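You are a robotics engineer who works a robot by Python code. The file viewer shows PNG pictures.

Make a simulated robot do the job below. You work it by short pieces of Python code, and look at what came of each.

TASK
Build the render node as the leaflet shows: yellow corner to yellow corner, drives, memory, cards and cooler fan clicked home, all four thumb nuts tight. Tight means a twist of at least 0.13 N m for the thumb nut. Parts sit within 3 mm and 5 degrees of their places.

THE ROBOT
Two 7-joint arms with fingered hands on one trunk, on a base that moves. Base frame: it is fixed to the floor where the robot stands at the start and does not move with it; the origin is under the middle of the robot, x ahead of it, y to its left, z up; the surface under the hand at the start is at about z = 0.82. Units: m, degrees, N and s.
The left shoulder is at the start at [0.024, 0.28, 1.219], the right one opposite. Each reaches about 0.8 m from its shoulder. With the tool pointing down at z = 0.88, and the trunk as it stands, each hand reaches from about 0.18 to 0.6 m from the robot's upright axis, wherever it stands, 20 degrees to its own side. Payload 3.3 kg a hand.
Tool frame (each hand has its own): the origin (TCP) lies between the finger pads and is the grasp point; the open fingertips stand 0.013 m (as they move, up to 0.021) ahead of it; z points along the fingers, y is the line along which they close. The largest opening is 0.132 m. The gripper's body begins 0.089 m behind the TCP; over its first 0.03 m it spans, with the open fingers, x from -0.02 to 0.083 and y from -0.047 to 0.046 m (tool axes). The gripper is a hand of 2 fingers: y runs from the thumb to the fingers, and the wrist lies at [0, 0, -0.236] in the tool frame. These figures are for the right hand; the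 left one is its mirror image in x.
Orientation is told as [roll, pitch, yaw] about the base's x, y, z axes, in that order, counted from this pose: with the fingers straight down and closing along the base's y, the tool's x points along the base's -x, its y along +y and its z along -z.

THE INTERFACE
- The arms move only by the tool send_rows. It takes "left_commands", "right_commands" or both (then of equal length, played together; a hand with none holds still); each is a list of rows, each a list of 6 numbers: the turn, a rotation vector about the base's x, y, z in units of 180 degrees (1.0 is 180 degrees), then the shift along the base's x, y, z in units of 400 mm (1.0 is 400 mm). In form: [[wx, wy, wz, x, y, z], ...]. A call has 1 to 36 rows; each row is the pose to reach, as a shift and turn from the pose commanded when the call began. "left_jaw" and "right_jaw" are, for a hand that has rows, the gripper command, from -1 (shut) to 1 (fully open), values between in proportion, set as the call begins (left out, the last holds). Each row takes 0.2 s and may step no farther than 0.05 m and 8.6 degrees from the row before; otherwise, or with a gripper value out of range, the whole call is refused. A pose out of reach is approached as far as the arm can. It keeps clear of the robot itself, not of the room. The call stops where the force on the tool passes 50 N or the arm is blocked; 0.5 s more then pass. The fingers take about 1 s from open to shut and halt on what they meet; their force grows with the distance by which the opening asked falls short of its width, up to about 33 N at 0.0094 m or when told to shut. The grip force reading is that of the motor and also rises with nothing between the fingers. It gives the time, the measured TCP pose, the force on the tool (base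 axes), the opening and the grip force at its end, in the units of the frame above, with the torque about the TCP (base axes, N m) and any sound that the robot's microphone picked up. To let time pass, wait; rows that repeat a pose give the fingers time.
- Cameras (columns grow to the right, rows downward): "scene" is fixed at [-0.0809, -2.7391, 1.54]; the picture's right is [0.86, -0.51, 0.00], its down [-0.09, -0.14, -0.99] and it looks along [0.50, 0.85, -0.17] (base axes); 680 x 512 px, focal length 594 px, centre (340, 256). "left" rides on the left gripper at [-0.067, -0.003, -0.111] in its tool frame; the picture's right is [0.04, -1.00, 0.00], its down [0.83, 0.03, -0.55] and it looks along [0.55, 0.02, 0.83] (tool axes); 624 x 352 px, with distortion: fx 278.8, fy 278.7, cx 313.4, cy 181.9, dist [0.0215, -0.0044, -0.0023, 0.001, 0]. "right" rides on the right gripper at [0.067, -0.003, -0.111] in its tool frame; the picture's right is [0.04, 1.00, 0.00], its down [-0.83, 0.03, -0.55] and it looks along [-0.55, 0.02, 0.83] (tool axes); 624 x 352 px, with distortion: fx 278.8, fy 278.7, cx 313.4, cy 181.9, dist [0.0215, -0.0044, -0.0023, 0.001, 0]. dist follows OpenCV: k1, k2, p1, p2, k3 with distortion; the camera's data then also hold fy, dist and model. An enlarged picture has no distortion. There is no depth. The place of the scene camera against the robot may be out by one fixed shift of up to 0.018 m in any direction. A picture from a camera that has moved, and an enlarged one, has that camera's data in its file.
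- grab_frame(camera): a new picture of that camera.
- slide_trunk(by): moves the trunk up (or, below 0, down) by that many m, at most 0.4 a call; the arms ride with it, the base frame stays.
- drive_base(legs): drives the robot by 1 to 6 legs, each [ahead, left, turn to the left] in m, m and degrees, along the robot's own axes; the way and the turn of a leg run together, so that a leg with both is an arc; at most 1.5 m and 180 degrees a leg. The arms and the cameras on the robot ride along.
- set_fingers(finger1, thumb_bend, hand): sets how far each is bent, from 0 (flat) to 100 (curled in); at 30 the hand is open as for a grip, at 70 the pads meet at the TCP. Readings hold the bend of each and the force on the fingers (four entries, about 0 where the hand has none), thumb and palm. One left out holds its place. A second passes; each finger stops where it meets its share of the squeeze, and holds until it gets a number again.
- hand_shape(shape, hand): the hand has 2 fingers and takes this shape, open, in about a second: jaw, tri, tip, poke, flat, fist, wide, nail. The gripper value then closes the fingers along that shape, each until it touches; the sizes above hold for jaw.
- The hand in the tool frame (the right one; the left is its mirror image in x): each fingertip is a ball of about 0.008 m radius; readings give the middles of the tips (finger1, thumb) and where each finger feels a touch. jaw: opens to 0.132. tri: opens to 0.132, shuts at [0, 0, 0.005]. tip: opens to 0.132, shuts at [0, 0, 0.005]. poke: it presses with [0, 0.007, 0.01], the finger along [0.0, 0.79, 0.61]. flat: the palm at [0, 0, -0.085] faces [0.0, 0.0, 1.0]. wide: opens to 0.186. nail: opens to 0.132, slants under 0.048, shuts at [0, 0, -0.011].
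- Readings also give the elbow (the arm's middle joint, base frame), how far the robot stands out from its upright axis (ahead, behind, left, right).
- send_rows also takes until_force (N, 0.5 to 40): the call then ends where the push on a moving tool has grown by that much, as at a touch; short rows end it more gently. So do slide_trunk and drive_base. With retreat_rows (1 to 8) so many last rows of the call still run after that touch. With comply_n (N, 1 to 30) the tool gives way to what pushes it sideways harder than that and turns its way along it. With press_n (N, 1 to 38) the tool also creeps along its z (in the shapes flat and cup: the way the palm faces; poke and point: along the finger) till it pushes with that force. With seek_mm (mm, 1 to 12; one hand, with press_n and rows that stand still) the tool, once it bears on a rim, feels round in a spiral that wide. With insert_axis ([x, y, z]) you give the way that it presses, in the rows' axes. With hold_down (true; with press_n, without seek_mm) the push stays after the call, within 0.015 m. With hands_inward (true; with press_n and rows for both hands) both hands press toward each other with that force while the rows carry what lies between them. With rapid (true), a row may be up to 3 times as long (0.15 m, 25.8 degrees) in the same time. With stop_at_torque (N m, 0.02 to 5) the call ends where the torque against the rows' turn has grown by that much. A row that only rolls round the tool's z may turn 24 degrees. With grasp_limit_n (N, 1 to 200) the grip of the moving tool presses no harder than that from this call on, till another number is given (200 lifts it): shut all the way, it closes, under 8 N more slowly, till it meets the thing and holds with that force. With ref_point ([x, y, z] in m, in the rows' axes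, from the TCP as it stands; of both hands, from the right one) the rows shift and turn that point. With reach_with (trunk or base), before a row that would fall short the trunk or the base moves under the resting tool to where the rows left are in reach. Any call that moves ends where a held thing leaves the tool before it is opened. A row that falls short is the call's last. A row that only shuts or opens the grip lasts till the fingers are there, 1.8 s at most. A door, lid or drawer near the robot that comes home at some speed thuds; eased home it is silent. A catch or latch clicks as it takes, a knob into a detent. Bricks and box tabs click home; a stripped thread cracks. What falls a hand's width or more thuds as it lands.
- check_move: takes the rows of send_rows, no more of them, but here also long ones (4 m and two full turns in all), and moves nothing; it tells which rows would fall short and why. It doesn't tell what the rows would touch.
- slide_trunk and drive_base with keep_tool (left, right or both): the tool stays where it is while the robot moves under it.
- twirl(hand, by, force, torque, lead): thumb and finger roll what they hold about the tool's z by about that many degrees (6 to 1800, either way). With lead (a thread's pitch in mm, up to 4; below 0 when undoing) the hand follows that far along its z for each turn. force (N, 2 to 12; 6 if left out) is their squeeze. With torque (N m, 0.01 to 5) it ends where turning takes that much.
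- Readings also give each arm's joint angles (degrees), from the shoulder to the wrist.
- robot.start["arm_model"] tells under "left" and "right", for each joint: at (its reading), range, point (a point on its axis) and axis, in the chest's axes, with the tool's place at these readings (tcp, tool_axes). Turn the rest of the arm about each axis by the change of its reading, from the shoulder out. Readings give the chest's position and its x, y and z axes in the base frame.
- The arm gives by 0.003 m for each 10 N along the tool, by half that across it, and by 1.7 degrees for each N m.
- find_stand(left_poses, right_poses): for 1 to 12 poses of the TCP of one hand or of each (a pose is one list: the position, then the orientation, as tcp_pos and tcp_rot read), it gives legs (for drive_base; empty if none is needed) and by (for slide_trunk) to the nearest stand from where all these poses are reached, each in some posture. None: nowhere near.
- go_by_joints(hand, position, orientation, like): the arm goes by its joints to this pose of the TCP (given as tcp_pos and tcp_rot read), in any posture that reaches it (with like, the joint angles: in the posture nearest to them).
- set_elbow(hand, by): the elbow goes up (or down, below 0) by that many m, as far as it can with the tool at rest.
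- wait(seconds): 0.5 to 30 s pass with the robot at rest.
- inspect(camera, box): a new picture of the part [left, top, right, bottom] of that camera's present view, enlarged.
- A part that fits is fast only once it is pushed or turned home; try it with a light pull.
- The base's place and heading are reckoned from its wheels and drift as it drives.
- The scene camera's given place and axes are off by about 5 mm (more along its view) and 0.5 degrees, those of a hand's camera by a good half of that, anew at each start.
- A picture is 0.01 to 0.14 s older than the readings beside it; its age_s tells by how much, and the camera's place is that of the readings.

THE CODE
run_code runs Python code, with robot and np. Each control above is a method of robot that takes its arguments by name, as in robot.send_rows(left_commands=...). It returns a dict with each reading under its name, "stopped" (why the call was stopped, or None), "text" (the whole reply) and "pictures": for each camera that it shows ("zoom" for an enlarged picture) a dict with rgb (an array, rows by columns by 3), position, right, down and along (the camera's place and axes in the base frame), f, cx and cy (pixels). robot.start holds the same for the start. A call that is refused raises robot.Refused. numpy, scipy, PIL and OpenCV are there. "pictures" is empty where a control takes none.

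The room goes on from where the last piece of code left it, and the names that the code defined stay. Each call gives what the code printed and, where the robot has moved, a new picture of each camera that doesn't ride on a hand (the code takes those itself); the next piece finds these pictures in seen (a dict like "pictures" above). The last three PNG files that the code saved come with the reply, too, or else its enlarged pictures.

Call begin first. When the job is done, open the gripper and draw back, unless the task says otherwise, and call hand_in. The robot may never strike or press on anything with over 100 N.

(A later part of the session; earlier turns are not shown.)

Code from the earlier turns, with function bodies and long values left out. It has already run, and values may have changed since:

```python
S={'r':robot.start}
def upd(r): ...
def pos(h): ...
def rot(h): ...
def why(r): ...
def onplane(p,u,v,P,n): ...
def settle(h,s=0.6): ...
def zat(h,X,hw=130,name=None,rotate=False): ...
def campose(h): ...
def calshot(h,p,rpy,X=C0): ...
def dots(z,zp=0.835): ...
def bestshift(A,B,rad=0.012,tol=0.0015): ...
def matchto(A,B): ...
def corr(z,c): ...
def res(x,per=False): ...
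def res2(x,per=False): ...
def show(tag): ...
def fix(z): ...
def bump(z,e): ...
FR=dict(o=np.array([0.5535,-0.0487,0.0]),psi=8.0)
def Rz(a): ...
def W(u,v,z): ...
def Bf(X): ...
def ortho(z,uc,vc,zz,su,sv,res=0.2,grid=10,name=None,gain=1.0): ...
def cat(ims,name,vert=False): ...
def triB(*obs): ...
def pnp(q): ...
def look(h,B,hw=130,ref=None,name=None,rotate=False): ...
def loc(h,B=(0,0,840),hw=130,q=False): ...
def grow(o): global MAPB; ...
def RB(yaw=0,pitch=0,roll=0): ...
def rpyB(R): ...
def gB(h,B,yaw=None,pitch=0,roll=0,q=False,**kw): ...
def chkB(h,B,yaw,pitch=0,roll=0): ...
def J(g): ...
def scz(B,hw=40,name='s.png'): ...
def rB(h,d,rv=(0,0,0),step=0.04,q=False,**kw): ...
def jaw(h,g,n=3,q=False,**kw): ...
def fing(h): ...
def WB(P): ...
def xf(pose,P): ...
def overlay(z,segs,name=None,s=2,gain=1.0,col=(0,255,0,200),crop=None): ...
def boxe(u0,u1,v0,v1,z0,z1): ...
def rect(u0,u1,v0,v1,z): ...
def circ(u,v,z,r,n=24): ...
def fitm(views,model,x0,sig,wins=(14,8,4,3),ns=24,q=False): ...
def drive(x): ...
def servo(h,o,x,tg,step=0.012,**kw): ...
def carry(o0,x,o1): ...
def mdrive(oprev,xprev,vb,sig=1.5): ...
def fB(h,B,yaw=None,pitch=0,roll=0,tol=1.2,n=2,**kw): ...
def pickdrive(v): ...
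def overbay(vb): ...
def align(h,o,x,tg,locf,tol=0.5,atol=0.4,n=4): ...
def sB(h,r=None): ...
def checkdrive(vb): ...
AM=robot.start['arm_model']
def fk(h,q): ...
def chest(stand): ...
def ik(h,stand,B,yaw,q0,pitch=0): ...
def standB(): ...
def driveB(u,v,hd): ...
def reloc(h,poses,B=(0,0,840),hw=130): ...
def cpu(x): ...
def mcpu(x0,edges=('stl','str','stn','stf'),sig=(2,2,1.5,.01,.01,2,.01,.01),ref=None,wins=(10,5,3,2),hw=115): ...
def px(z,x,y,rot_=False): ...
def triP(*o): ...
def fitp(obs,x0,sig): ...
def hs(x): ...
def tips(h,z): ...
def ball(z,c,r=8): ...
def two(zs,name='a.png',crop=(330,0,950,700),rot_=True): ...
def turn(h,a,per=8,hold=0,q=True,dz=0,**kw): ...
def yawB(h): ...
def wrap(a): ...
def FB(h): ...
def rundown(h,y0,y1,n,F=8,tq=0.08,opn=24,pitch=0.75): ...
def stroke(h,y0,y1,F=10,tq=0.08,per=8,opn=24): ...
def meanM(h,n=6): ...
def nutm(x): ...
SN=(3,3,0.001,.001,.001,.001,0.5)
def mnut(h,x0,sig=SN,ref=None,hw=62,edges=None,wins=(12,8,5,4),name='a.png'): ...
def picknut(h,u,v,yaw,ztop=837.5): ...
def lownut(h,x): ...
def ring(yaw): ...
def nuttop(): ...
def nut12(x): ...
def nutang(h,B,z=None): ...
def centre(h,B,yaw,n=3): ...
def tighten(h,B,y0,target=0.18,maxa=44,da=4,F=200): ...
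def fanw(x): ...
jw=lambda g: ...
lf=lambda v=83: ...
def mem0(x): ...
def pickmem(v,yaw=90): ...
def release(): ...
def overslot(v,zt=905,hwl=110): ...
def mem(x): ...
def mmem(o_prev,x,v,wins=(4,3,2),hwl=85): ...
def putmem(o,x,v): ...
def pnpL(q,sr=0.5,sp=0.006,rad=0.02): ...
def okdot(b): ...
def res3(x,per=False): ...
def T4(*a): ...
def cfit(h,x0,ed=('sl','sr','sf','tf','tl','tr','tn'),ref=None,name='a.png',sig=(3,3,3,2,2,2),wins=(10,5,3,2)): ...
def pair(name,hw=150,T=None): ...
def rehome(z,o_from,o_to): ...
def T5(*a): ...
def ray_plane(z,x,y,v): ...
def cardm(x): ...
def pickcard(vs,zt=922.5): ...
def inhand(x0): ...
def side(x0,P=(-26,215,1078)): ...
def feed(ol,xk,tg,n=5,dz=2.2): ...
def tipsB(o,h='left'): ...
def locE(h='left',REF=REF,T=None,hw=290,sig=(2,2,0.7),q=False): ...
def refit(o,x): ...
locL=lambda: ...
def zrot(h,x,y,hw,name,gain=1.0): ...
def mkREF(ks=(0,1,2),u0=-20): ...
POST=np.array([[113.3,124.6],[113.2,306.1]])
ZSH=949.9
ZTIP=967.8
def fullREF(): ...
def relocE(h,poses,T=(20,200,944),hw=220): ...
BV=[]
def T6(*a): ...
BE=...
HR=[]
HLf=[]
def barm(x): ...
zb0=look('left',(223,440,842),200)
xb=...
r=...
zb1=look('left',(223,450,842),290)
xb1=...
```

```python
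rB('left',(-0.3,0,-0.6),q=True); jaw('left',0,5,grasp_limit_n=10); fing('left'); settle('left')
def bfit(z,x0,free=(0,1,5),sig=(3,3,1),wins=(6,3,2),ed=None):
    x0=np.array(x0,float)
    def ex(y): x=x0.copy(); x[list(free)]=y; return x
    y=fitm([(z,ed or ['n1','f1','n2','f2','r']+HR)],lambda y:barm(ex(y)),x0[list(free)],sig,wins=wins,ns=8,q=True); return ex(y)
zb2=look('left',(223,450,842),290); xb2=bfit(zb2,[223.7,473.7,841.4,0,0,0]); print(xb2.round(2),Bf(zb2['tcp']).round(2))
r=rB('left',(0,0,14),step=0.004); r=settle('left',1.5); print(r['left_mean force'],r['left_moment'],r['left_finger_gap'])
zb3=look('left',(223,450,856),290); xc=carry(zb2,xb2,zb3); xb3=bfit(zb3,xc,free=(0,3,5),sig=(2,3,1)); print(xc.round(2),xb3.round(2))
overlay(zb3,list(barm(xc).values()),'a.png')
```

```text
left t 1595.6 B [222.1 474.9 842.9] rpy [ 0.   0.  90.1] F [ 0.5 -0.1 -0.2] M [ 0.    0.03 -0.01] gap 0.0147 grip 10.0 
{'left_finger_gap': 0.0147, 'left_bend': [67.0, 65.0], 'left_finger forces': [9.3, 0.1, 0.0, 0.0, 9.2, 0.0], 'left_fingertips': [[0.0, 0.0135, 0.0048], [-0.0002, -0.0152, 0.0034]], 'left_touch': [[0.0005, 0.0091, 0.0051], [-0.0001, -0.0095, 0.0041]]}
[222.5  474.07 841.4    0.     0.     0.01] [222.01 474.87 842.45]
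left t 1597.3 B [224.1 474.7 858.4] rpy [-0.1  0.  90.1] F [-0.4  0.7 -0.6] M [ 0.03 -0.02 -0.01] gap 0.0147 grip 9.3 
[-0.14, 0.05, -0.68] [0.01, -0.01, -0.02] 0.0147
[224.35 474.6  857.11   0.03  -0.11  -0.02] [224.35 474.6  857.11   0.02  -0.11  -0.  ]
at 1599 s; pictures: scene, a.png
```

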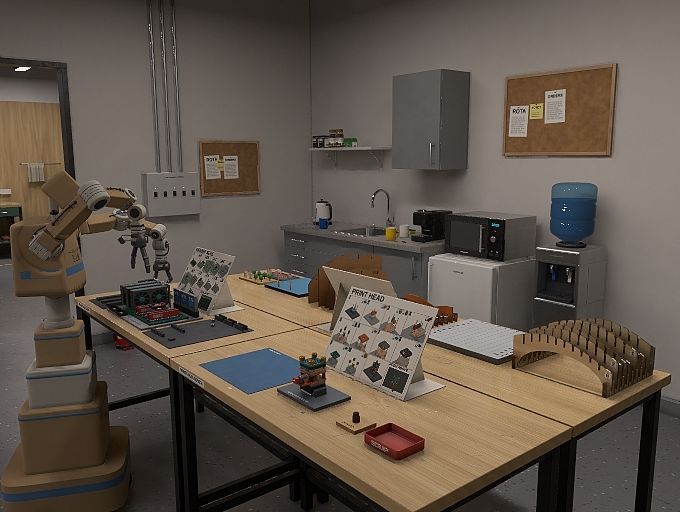

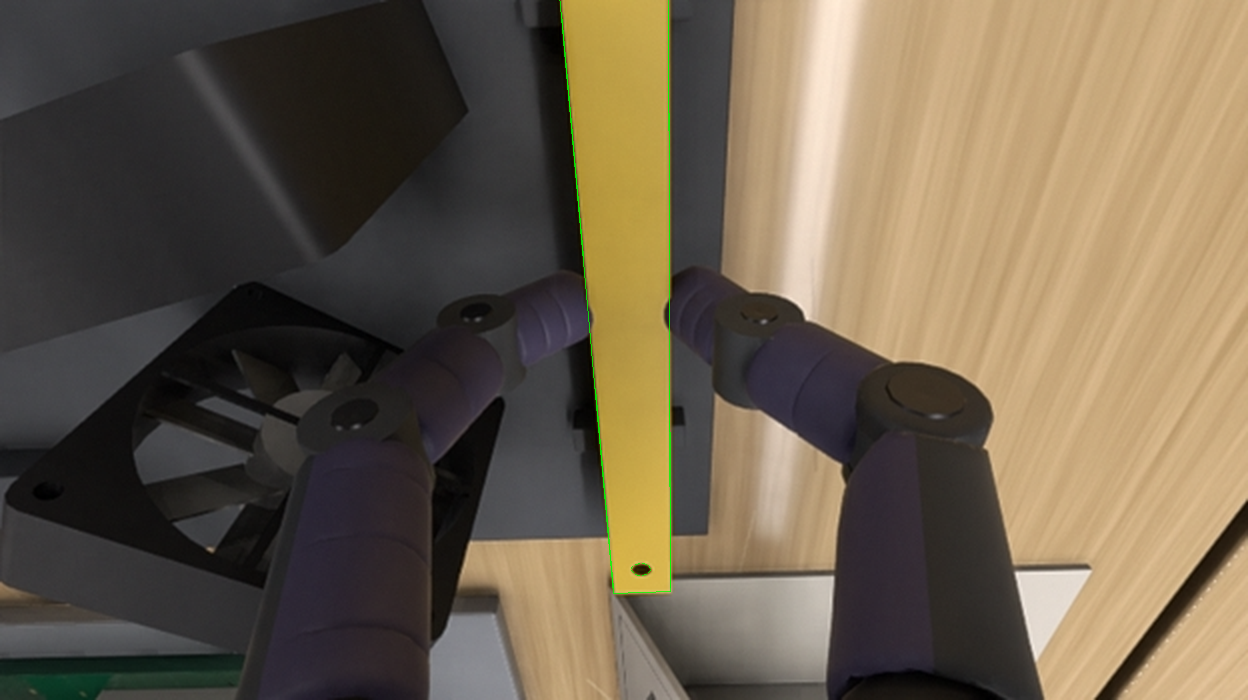

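```python
gB('left',(223,474,960),90,step=0.02,q=True); gB('left',(115,440,1000),90,step=0.025,q=True); gB('left',(113.3,215.4,998),90,step=0.025)
gB('right',(-10,-30,990),50,-33); settle('right')
def locB(q=False):
    RF={k:v for k,v in mkREF((0,1,2),25).items()}
    return locE('left',RF,T=Bf(pos('left'))+[0,-25,-25],hw=290,q=q)
ob=locB(); xk=carry(zb3,xb3,ob); print(xk.round(2)); xk2=bfit(ob,xk,free=(0,3,5),sig=(2,3,1)); print(xk2.round(2))
overlay(ob,list(barm(xk2).values())+list(mkREF((0,1,2),25).values())+[circ(*p,ZTIP,1.7) for p in POST],'a.png')
zr=look('right',(113,215,975),130); overlay(zr,list(barm(xk2).values())+[circ(*p,ZTIP,1.7) for p in POST]+[circ(*p,ZSH,5) for p in POST],'b.png')
```

```text
left t 1605.0 B [115.1 218.  996.1] rpy [ 0.1  0.1 90.3] F [-0.3  0.1 -1.1] M [-0.01 -0.02  0.03] gap 0.0147 grip 9.9 
right t 1607.7 B [ -8.2 -29.1 990.4] rpy [  0. -33.  50.] F [ 0.7 -0.1 -0.8] M [ 0.    0.   -0.03] gap 0.1321 grip 0.0 
locE [0.39 0.29 0.19] [116.71 218.57 995.91] [ 0.03  0.04 90.32]
[117.19 217.77 994.86  -0.03   0.05   0.09]
[117.2  217.77 994.86  -0.14   0.05   0.14]
at 1608 s; pictures: scene, a.png, b.png
```

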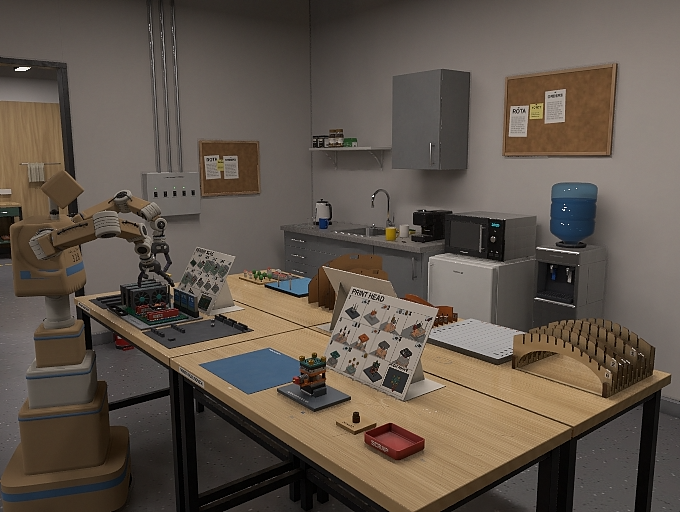

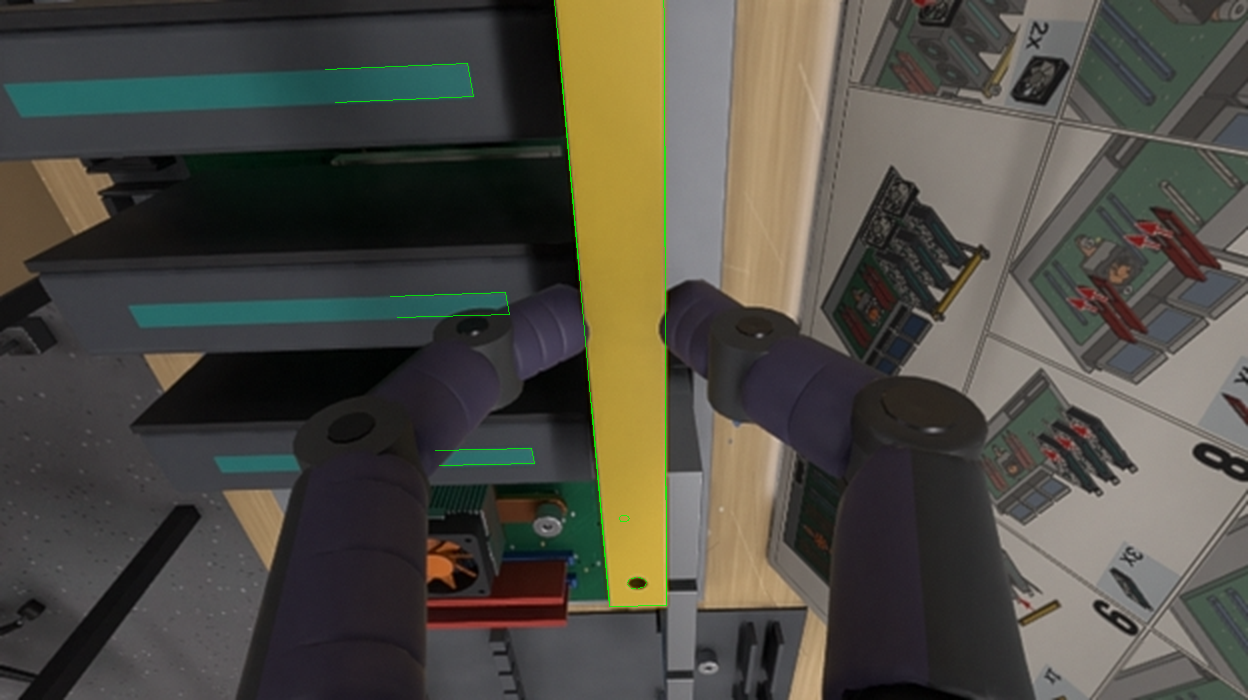

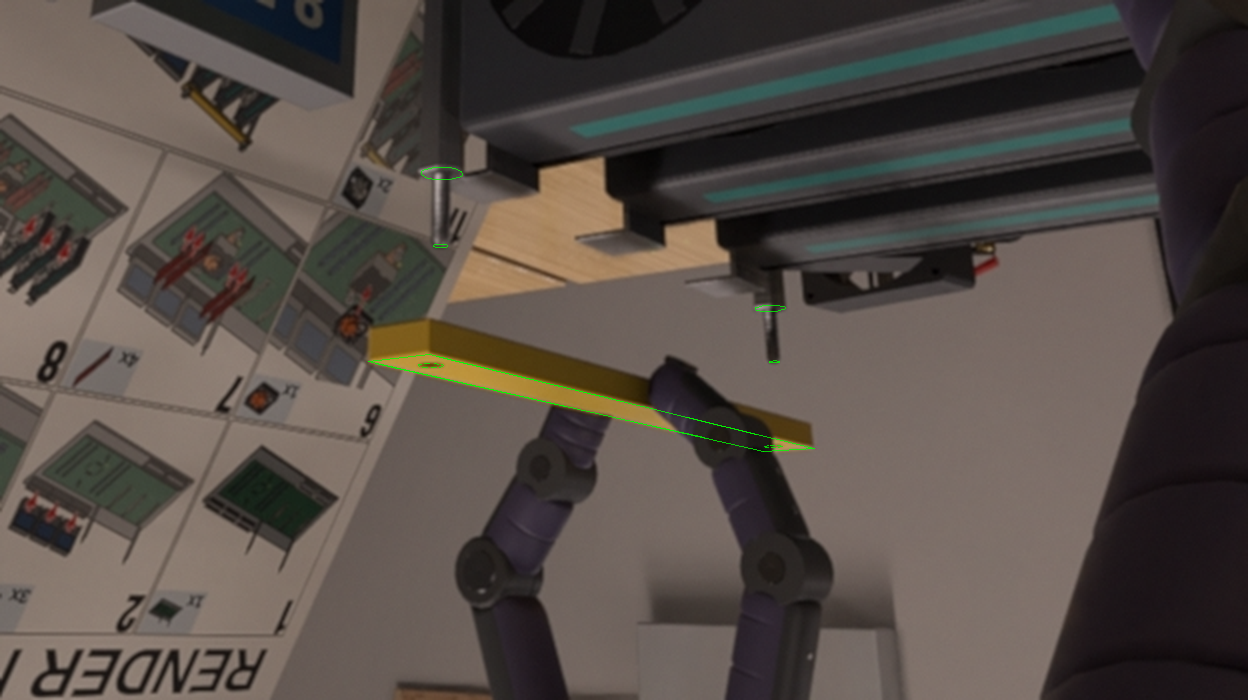

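```python
tgB=[113.25,215.35,ZTIP+8+2.5]
ob,xk=align('left',ob,xk2,[tgB[0],tgB[1],tgB[2]+4],locB,n=1)
ob,xk=align('left',ob,xk,tgB,locB,tol=0.4,atol=0.25,n=6)
xk=bfit(ob,xk,free=(0,3,5),sig=(2,3,1)); print(xk.round(2), xf(xk,[(0,-90.7,-8),(0,90.7,-8)]).round(2))
def barside(x,name='b.png'):
    ims=[]
    for p,hw in zip(POST,(40,30)):
        z=look('right',(*p,970),hw); segs=list(barm(x).values())+[circ(*p,ZTIP,1.7),circ(*p,ZSH,5)]+[xf(x,[(a,b,0),(a,b,-8)]) for a in (-9,9) for b in (-102.5,102.5)]
        ims.append(overlay(z,segs,s=1,gain=1.4).rotate(180))
    cat(ims,name)
barside(xk)
```

```text
move [ -3.94  -2.42 -12.56] [ 0.14 -0.05 -0.14]
locE [-0.43  0.2   0.04] [112.36 214.71 984.07] [ 0.03 -0.   90.38]
  part [112.85 213.91 983.01  -0.11   0.05   0.2 ]
move [ 0.4   1.44 -4.71] [ 0.11 -0.05 -0.2 ]
locE [-0.47 -0.11  0.74] [112.59 215.93 979.03] [-0.21 -0.46 89.82]
  part [113.08 215.13 977.97   0.35  -0.19  -0.36]
move [0.15 0.19 0.28] [-0.3   0.16  0.31]
locE [-1.02 -0.08  0.55] [112.66 215.63 979.41] [-0.22  0.16 90.34]
  part [113.15 214.82 978.36  -0.27  -0.2    0.16]
move [ 0.09  0.44 -0.04] [ 0.23  0.17 -0.14]
locE [-1.06  0.29  0.24] [112.33 215.97 978.95] [ 0.2  -0.21 90.28]
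  part [112.81 215.17 977.89   0.1    0.22   0.1 ]
move [0.37 0.16 0.35] [-0.09 -0.19 -0.09]
locE [-0.56 -0.03  0.73] [112.28 216.14 980.66] [-0.2   0.05 89.79]
  part [112.77 215.33 979.61  -0.16  -0.18  -0.39]
move [ 0.41  0.01 -1.11] [0.14 0.15 0.33]
locE [-0.14 -0.16  0.34] [112.19 216.34 979.63] [ 0.28 -0.23 90.34]
  part [112.68 215.54 978.57   0.12   0.31   0.16]
move [ 0.48 -0.16 -0.24] [-0.1  -0.26 -0.14]
locE [ 0.03 -0.48  1.  ] [112.64 215.83 979.37] [-0.01 -0.05 90.29]
  part [113.13 215.03 978.32  -0.06   0.01   0.11]
[112.73 215.03 978.32  -0.1    0.01   0.12] [[112.91 124.31 970.47]
 [112.54 305.71 970.17]]
at 1617 s; pictures: scene, b.png
```

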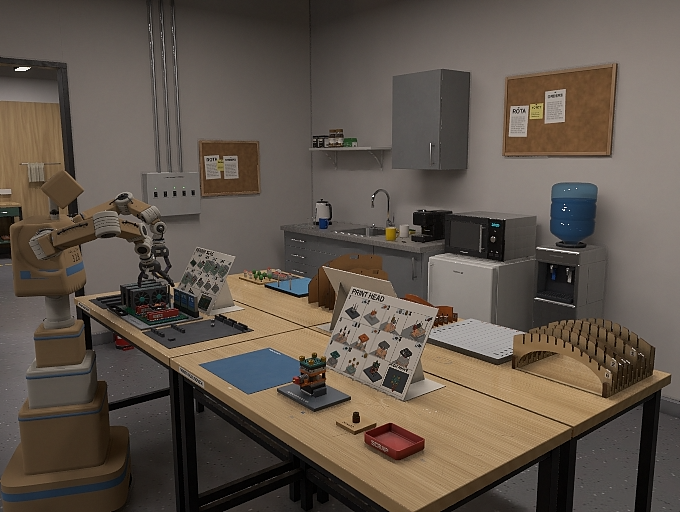

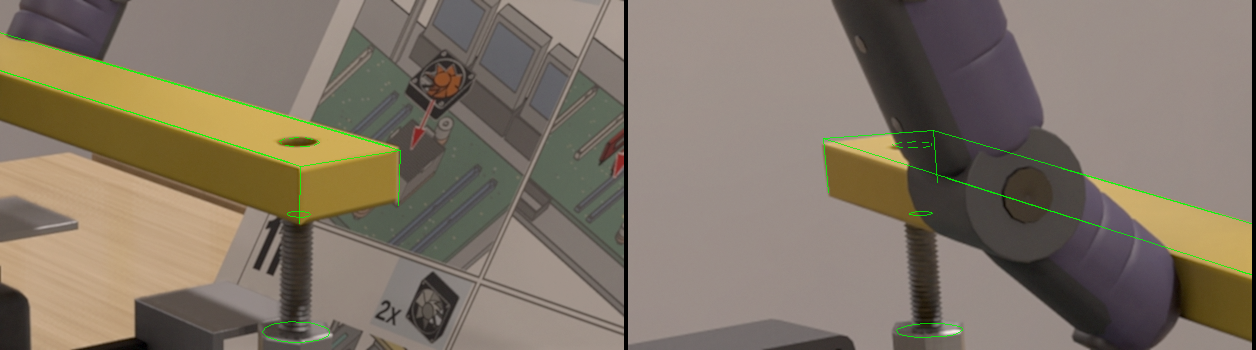

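```python
def bfeed(ob,xk,n,dz,zmin):
    for i in range(n):
        e=np.clip(np.array(tgB[:2])-xk[:2],-0.8,0.8)*0.8
        r=rB('left',(e[0],e[1],-dz),step=0.0012,until_force=2,q=True); r2=settle('left',0.8)
        o2=locB(True); xc=carry(ob,xk,o2); xk=bfit(o2,xc,free=(0,3,5),sig=(2,3,1)); ob=o2; F=Rz(FR['psi']).T@np.array(r2['left_mean force'])
        print(xk.round(2),'dtilt %.2f'%(xk[3]-xc[3]),F.round(1),r2['left_moment'],r['stopped'] and 'STOP')
        if F[2]>0.2 or r['stopped'] or abs(xk[3]-xc[3])>0.5 or xk[2]<zmin: break
    return ob,xk
ob,xk=bfeed(ob,xk,4,2.0,970); barside(xk)
```

```text
[113.54 215.74 976.19  -0.11   0.03   0.1 ] dtilt 0.02 [-0.1  0.1 -0.7] [0.02, -0.01, -0.01] None
[112.23 215.02 974.71  -0.06   0.01   0.05] dtilt 0.03 [ 0.5  0.2 -0.3] [-0.02, -0.01, 0.02] None
[112.68 214.74 973.18  -0.1   -0.03   0.03] dtilt -0.03 [-0.  -0.1 -1. ] [0.05, 0.02, -0.02] None
[113.67 214.51 970.65  -0.16   0.04   0.  ] dtilt -0.10 [ 0.   0.2 -0.8] [0.04, 0.02, -0.02] None
at 1623 s; pictures: scene, b.png
```

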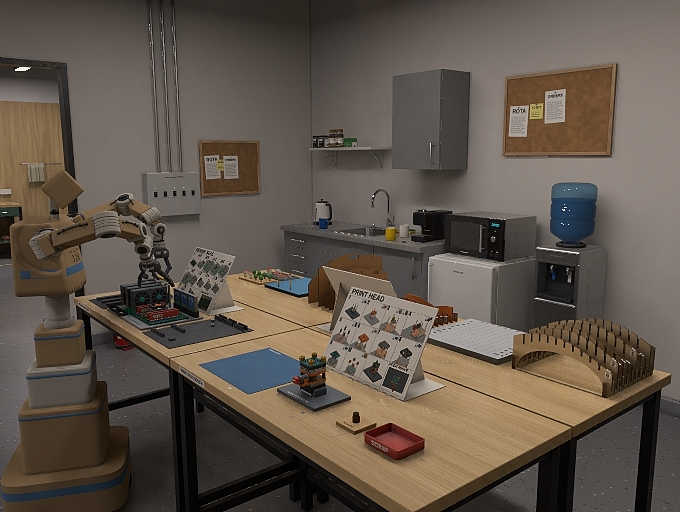

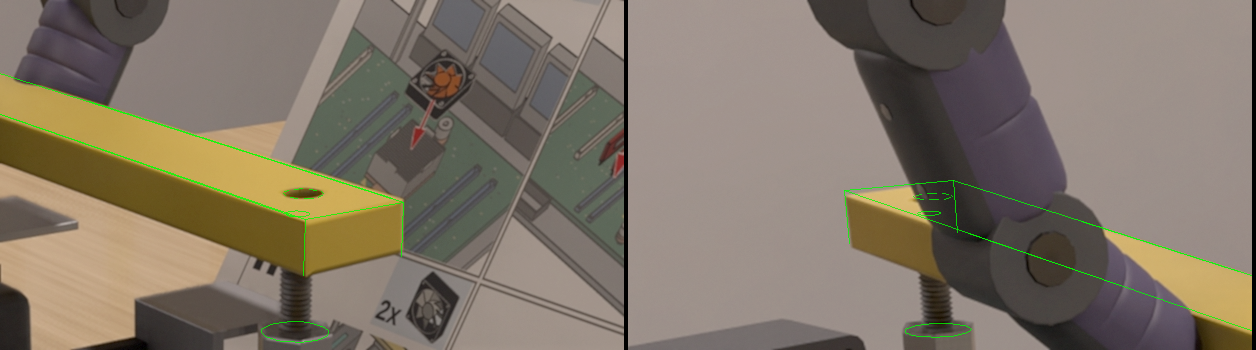

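```python
ob,xk=bfeed(ob,xk,6,2.5,958.5); barside(xk); fing('left')
```

```text
[113.24 215.37 968.29  -0.15  -0.01   0.05] dtilt 0.05 [-0.2 -0.  -0.8] [-0.02, -0.01, 0.0] None
[113.69 215.8  965.96  -0.17   0.05   0.09] dtilt -0.02 [-0.7  0.2 -0.8] [0.0, 0.01, 0.03] None
[113.93 214.79 963.06  -0.08  -0.02   0.02] dtilt 0.09 [-0.6 -0.1 -1. ] [-0.02, -0.05, -0.04] None
[113.7  215.84 960.62  -0.03   0.     0.05] dtilt 0.07 [ 0.5  0.3 -0.8] [0.04, -0.03, 0.0] None
[112.94 215.98 958.72   0.24  -0.03  -0.12] dtilt 0.24 [ 0.2 -0.7  0.4] [0.0, -0.03, 0.0] None
{'left_finger_gap': 0.0139, 'left_bend': [67.0, 65.0], 'left_finger forces': [9.3, 0.1, 0.0, 0.1, 9.4, 0.0], 'left_fingertips': [[0.0007, 0.0132, 0.0055], [0.0001, -0.0162, 0.0042]], 'left_touch': [[-0.0001, 0.0083, 0.005], [-0.0005, -0.0101, 0.0037]]}
at 1631 s; pictures: scene, b.png
```

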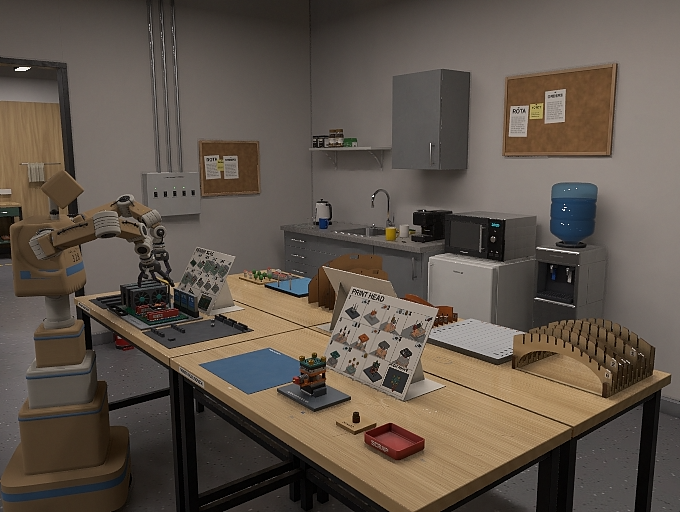

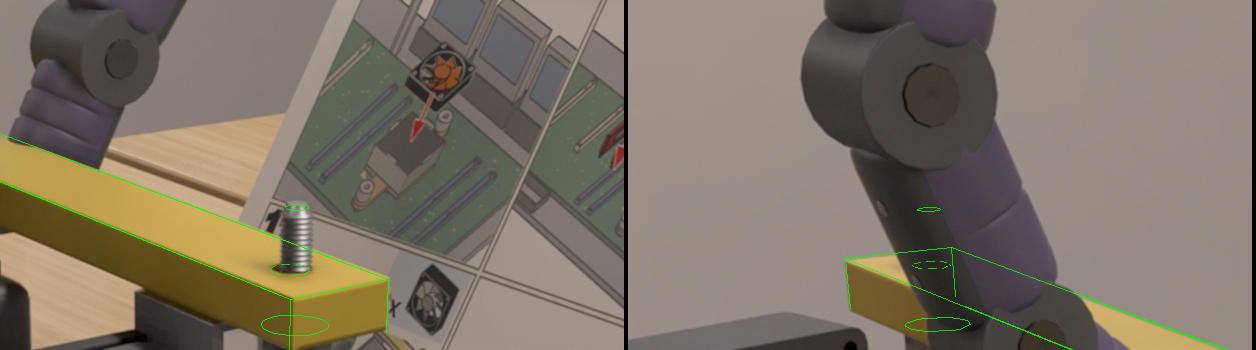

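```python
r=jaw('left',24,4); fing('left'); r=rB('left',(0,0,25),step=0.006,until_force=3); 
gB('left',(70,215,1010),90,q=True); gB('left',(50,225,1020),170,jaw=1); settle('left')
ob=locE('left',fullREF(),(70,215,950),240)
xbar=fitm([(ob,['n','f','r','l']),(look('right',(113,215,958),130),['n','f','r'])],lambda y:barm([y[0],y[1],y[2],y[3],0,y[4]]),[113.25,215.35,958,0,0],[2,2,2,1,1],wins=(5,3,2),ns=10)
overlay(ob,list(barm([xbar[0],xbar[1],xbar[2],xbar[3],0,xbar[4]]).values()),'a.png'); barside([xbar[0],xbar[1],xbar[2],xbar[3],0,xbar[4]])
```

```text
left t 1633.0 B [111.3 216.4 957.7] rpy [ 0.1  0.  90.2] F [-0.1  0.1  0.6] M [ 0.02  0.04 -0.03] gap 0.0221 grip 0.1 
{'left_finger_gap': 0.0221, 'left_bend': [64.0, 63.0], 'left_finger forces': [1.2, 0.1, 0.1, 0.1, 0.0, 0.1], 'left_fingertips': [[0.0, 0.0189, 0.0044], [-0.0002, -0.0191, 0.0048]], 'left_touch': [[0.002, 0.0175, 0.0138], None]}
left t 1634.4 B [112.8 215.3 983.3] rpy [ 0.   0.1 90.2] F [-1.2  0.2 -0.6] M [-0.01  0.01  0.01] gap 0.0226 grip 0.1 
left t 1637.9 B [  51.4  224.8 1020.1] rpy [ -0.1  -0.2 170. ] F [ 0.  -1.1  0.1] M [-0.01 -0.02  0.  ] gap 0.1315 grip 0.1 
locE [-0.42  1.13  0.64] [  50.55  225.23 1020.37] [ -0.19  -0.23 169.92]
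fit [113.18 215.56 958.22   0.16   0.2 ] n:10/0.1 f:10/0.0 r:10/0.0 l:10/-0.3 n:10/0.0 f:10/-0.2 r:10/0.0
at 1638 s; pictures: scene, a.png, b.png
```

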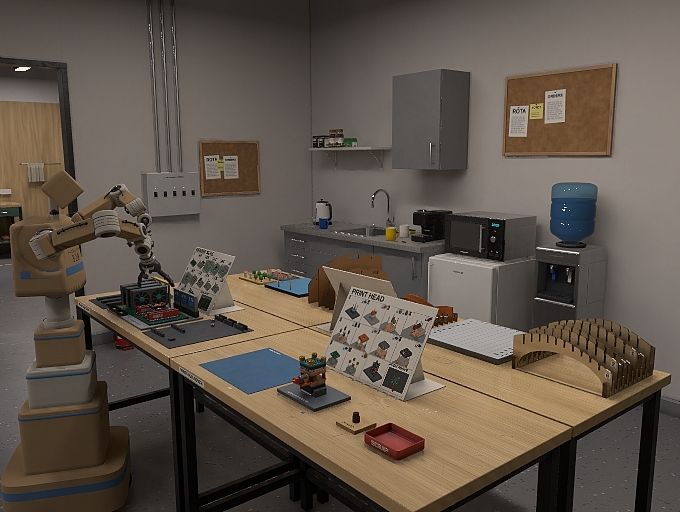

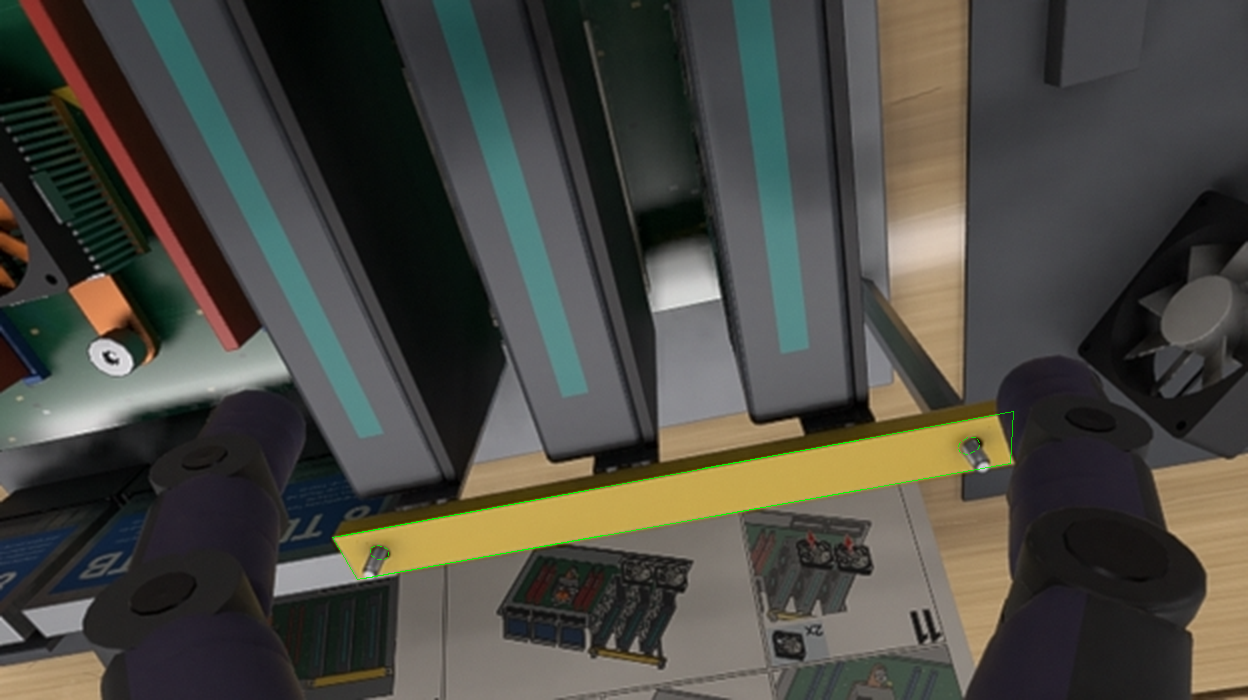

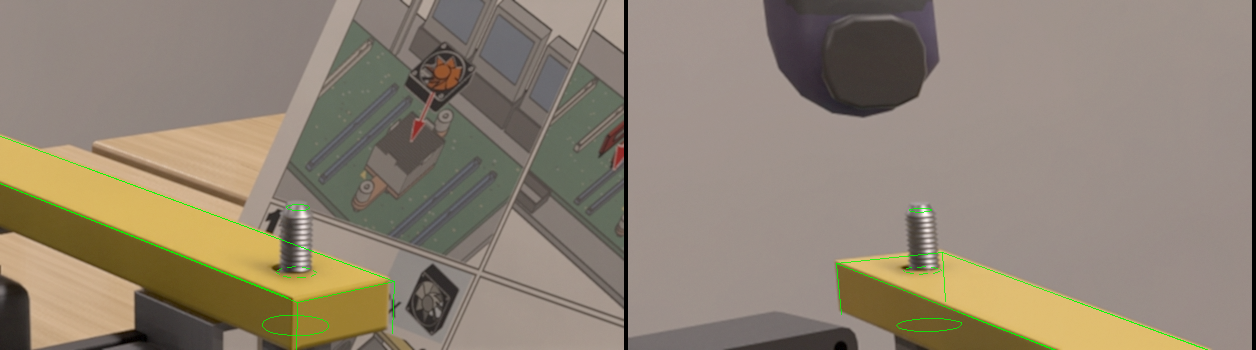

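```python
q0r=np.array(S['r']['right_joint angles']); print(q0r)
```

```text
[ 114.9   32.1 -117.1  108.5  -36.8   11.2    8.8]
at 1638 s; pictures: none, as the robot has not moved
```

```python
print(SN)
qq=np.array([121.7,10,-125.3,90,-58.2,41.0,9.2])
for st_ in [(-370,44,22,0),(-370,100,22,0),(-370,130,10,0),(-370,150,0,0),(-370,200,20,0),(-370,260,22,0),(-370,300,22,0),(-380,330,15,0),(-380,260,30,0)]:
    out=[]
    for B_,y_ in [((136.8,-278,839),0),((170,-209,839),0),((113,124.6,975),0),((113,306,975),0)]:
        q_,e_,m_=ik('right',st_,B_,y_,qq); d=Rz(-st_[2])@np.array([B_[0]-st_[0],B_[1]-st_[1],0]); out.append('%.1f/%.0f (%.0f,%.0f) j7 %.0f'%(e_,m_,d[0],d[1],q_[6]))
    print(st_,out)
```

```text
(3, 3, 0.001, 0.001, 0.001, 0.001, 0.5)
(-370, 44, 22, 0) ['0.0/19 (349,-488) j7 48', '0.0/21 (406,-437) j7 55', '0.0/16 (478,-106) j7 89', '36.2/-30 (546,62) j7 145']
(-370, 100, 22, 0) ['0.0/18 (328,-540) j7 37', '0.0/21 (385,-489) j7 46', '0.0/21 (457,-158) j7 92', '9.5/-30 (525,10) j7 142']
(-370, 130, 10, 0) ['0.0/21 (428,-490) j7 29', '0.0/21 (473,-428) j7 34', '0.0/13 (475,-89) j7 78', '26.3/-29 (506,89) j7 137']
(-370, 150, 0, 0) ['0.1/12 (507,-428) j7 16', '0.2/-7 (540,-359) j7 40', '0.1/-3 (483,-25) j7 79', '41.5/-29 (483,156) j7 133']
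(-370, 200, 20, 0) ['0.0/18 (313,-623) j7 16', '0.0/20 (368,-569) j7 27', '0.0/20 (428,-236) j7 89', '0.1/4 (490,-66) j7 87']
(-370, 260, 22, 0) ['0.0/18 (268,-689) j7 2', '0.0/19 (325,-637) j7 14', '0.0/17 (397,-306) j7 85', '0.0/20 (465,-138) j7 92']
(-370, 300, 22, 0) ['0.0/19 (253,-726) j7 -8', '0.0/19 (310,-674) j7 5', '0.0/15 (382,-344) j7 80', '0.0/21 (450,-175) j7 93']
(-380, 330, 15, 0) ['0.3/-17 (342,-721) j7 42', '0.1/-10 (392,-663) j7 26', '0.0/16 (423,-326) j7 70', '0.0/20 (470,-151) j7 83']
(-380, 260, 30, 0) ['0.0/16 (179,-724) j7 -2', '0.0/17 (242,-681) j7 11', '0.0/13 (359,-364) j7 87', '0.0/20 (450,-207) j7 97']
at 1638 s; pictures: none, as the robot has not moved
```

```python
gB('left',(20,330,1100),140,q=True); gB('right',(-90,-90,1100),0,q=True)
driveB(-372,245,22); print(Bf(pos('left')),Bf(pos('right')), yawB('left'),yawB('right'))
gB('right',(-10,150,1060),30,q=True)
relocE('right',[((-10,180,1030),10),((20,110,1030),60),((0,210,1020),20)])
```

```text
stand [-370.9  245.    21.7] None
[-178.1685  599.5762 1101.7   ] [  42.4444  222.315  1098.    ] -174.75480551368722 45.24519448631277
[-0.16  0.41  0.07 -0.23]
[-0.16 -0.2  -0.03 -0.19]
[ 0.57  0.94 -0.95 -0.21]
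{'o': array([ 0.5565, -0.0461,  0.    ]), 'psi': 7.743948894525649}
at 1653 s; pictures: scene, r.png
```

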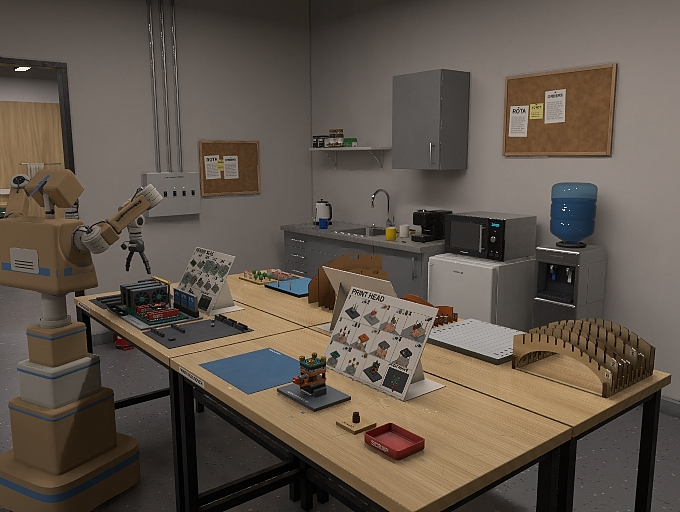

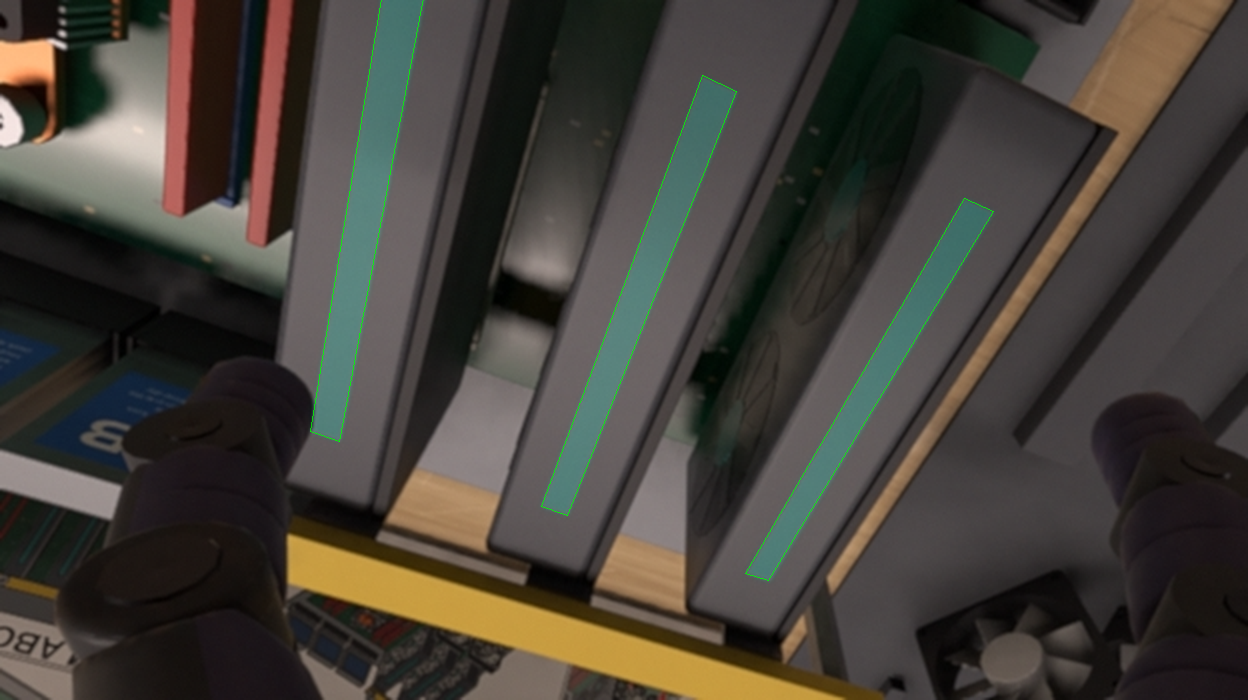

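```python
gB('right',(30,-100,1040),10,q=True); gB('right',(110,-250,940),0)
upd(robot.hand_shape(shape='tip',hand='right')); jaw('right',31,3,q=True); settle('right')
zn=look('right',(150,-245,837),200,name='b.png',rotate=True); ortho(zn,155,-245,837.5,110,140,0.15,10,'a.png')
chkB('right',(170,-209,839),0); chkB('right',(136.8,-278,839),0)
```

```text
right t 1655.5 B [  22.5  -43.7 1037.7] rpy [ 0.2 -0.2 12. ] F [-1.   0.4  0. ] M [ 0.01  0.02 -0.02] gap 0.1321 grip 0.0 ['right hand out of reach, approached as far as the arm can: row 1 (row 1: joint 3, 5 at its end (1 is at the shoulder); short by 0.035 m and 2.0 degrees)']
(170, -209, 839) 0 right hand would fall short: row 1, 2, 3 (row 1: joint 3, 5 at its end (1 is at the shoulder); short by 0.095 m and 4.0 degrees; another posture of the arm reaches the last pose; with reach_with the robot looks for a place from which the rows are in reach)
right fingertips at the last pose, as now bent (base frame): [[0.752, -0.205, 0.833], [0.758, -0.251, 0.833]]
(136.8, -278, 839) 0 right hand would fall short: row 1, 2, 3, 4 (row 1: joint 3, 5 at its end (1 is at the shoulder); short by 0.079 m and 2.0 degrees; another posture of the arm reaches the last pose; with reach_with the robot looks for a place from which the rows are in reach)
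right fingertips at the last pose, as now bent (base frame): [[0.728, -0.278, 0.833], [0.735, -0.324, 0.833]]
at 1660 s; pictures: scene, b.png, a.png
```

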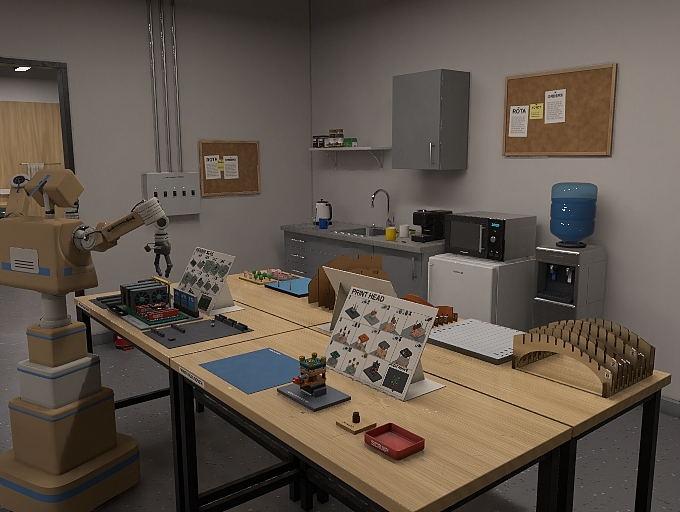

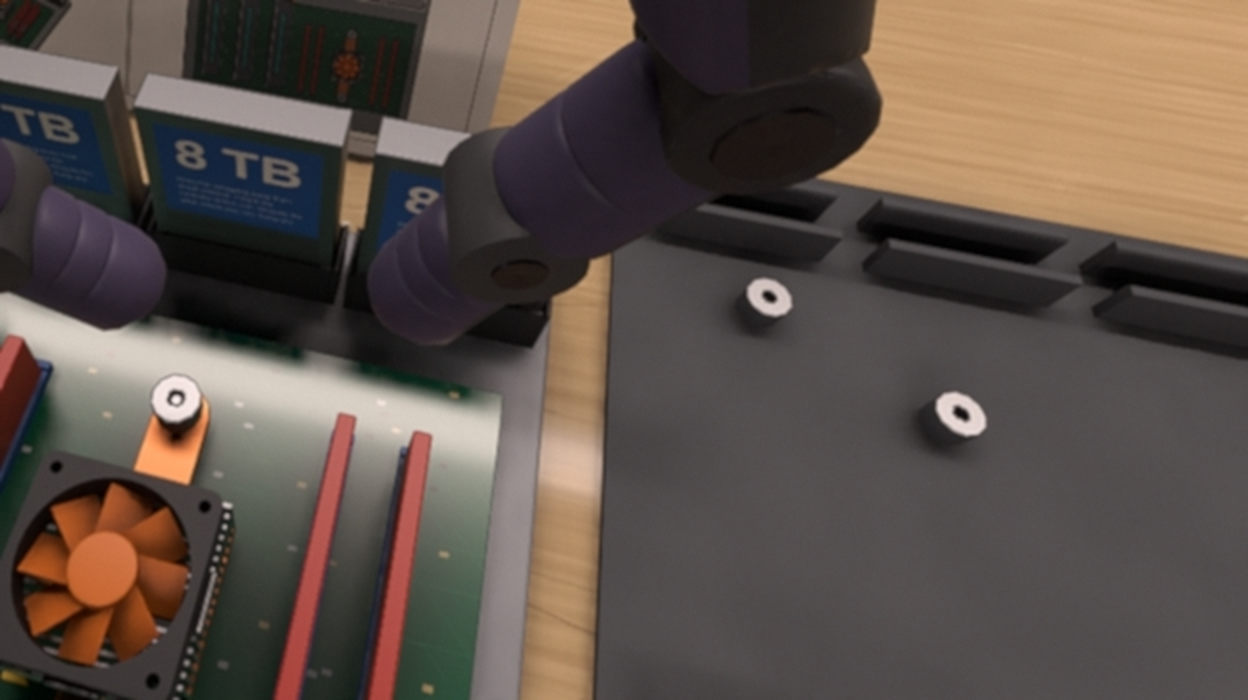

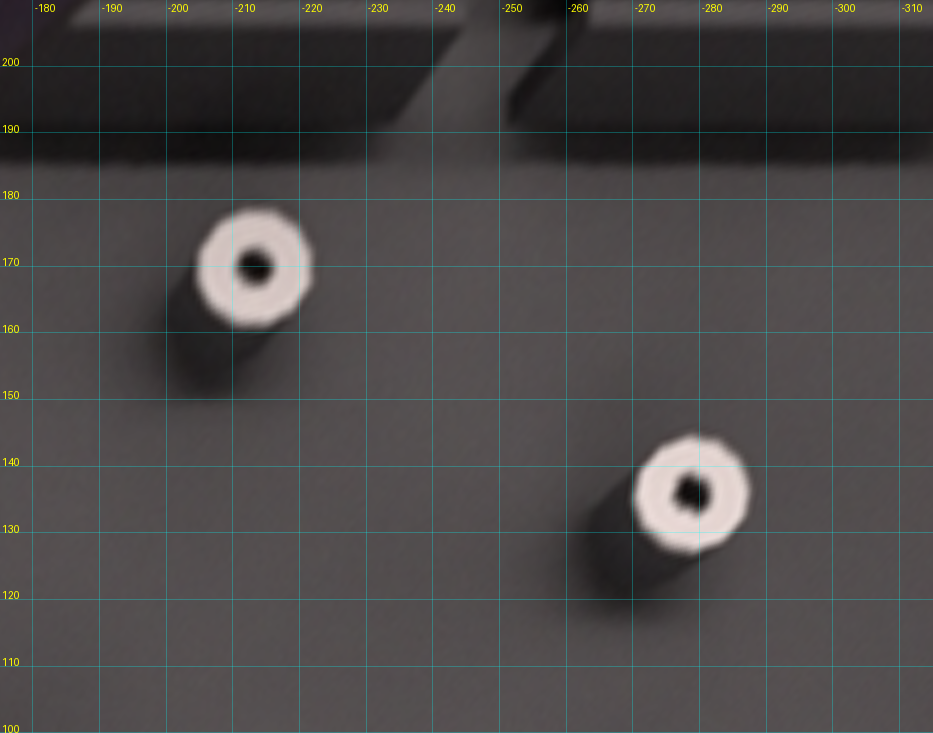

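```python
qc=np.array(S['r']['right_joint angles']); print(qc,S['r']['right_elbow'],S['r']['chest position'], np.array(AM['right']['range']).tolist())
st_=(*standB(),0)
for B_ in [(22,-44,1038),(100,-200,1000),(136,-279,900),(136,-279,839),(170,-213,839),(113,124.6,975),(113,306,975)]:
    for q_0 in (qc,qq):
        q_,e_,m_=ik('right',st_,B_,0,q_0); print(B_,q_.round(0),round(e_,1),round(m_), Bf(chest(st_)[0]+chest(st_)[1]@fk('right',q_)[2]).round(0) if np.ndim(fk('right',q_)[2])==1 else '')
```

```text
[ 164.3   65.1 -144.9  131.6  -85.1   28.1   64.3] [0.4972, -0.2772, 1.3403] [0.1588, 0.1476, 1.2132] [[-66.0, 170.0], [-23.0, 147.0], [-147.0, 147.0], [2.0, 144.0], [-84.0, 84.0], [-115.0, 115.0], [-172.0, 172.0]]
(22, -44, 1038) [ 153.   69. -131.  132.  -91.   27.   77.] 0.0 -7 [ -76. -224. 1321.]
(22, -44, 1038) [ 153.   69. -131.  132.  -91.   27.   77.] 0.0 -7 [ -76. -224. 1321.]
(100, -200, 1000) [ 145.   81. -131.   87. -103.    6.   24.] 0.0 -19 [ -89. -252. 1260.]
(100, -200, 1000) [ 145.   81. -131.   87. -103.    6.   24.] 0.0 -19 [ -89. -252. 1260.]
(136, -279, 900) [ 113.   77. -127.   57.  -79.   12.    2.] 0.0 5 [ -60. -234. 1236.]
(136, -279, 900) [ 113.   77. -127.   57.  -79.   12.    2.] 0.0 5 [ -60. -234. 1236.]
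(136, -279, 839) [  97.   75. -124.   56.  -66.   17.    6.] 0.0 18 [ -51. -227. 1212.]
(136, -279, 839) [  97.   75. -124.   56.  -66.   17.    6.] 0.0 18 [ -51. -227. 1212.]
(170, -213, 839) [  97.   67. -125.   59.  -65.   16.   17.] 0.0 19 [ -22. -198. 1216.]
(170, -213, 839) [  97.   67. -125.   59.  -65.   16.   17.] 0.0 19 [ -22. -198. 1216.]
(113, 124.6, 975) [ 123.   33. -128.  101.  -66.   22.   87.] 0.0 18 [  18.  -50. 1341.]
(113, 124.6, 975) [ 123.   33. -128.  101.  -66.   22.   87.] 0.0 18 [  18.  -50. 1341.]
(113, 306, 975) [ 115.   -3. -128.   65.  -64.   37.   90.] 0.0 19 [  -5.  128. 1319.]
(113, 306, 975) [ 115.   -3. -128.   65.  -64.   37.   90.] 0.0 19 [  -5.  128. 1319.]
at 1660 s; pictures: none, as the robot has not moved
```

```python
driveB(-372,110,22)
gB('right',(0,60,1040),30)
relocE('right',[((-10,150,1030),10),((20,110,1030),50)])
gB('right',(30,-100,1020),10,q=True); gB('right',(120,-230,960),0); gB('right',(160,-213,890),0)
print(S['r']['right_joint angles'])
```

```text
stand [-376.   110.    22.4] None
right t 1663.4 B [  -0.7   56.7 1040.8] rpy [ 0.1 -0.2 29.9] F [ 0.3 -0.6 -0.2] M [0.01 0.01 0.  ] gap 0.0321 grip 0.0 
[ 0.32 -0.54 -0.14 -0.01]
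[-0.67 -0.06 -0.46  0.01]
{'o': array([ 0.5564, -0.0464,  0.    ]), 'psi': 7.744685237582673}
right t 1671.6 B [ 121.3 -226.2  963.8] rpy [ 0.3  0.4 -0. ] F [-0.1 -0.3 -0.8] M [0.   0.   0.01] gap 0.0321 grip 0.0 
right t 1672.8 B [ 158.9 -214.4  890.3] rpy [ 0.1  0.1 -0. ] F [-0.4  0.7 -0.1] M [-0.03 -0.02  0.  ] gap 0.0321 grip 0.0 
[115.2, 61.3, -131.8, 87.6, -69.8, 11.9, 46.4]
at 1673 s; pictures: scene, r.png
```

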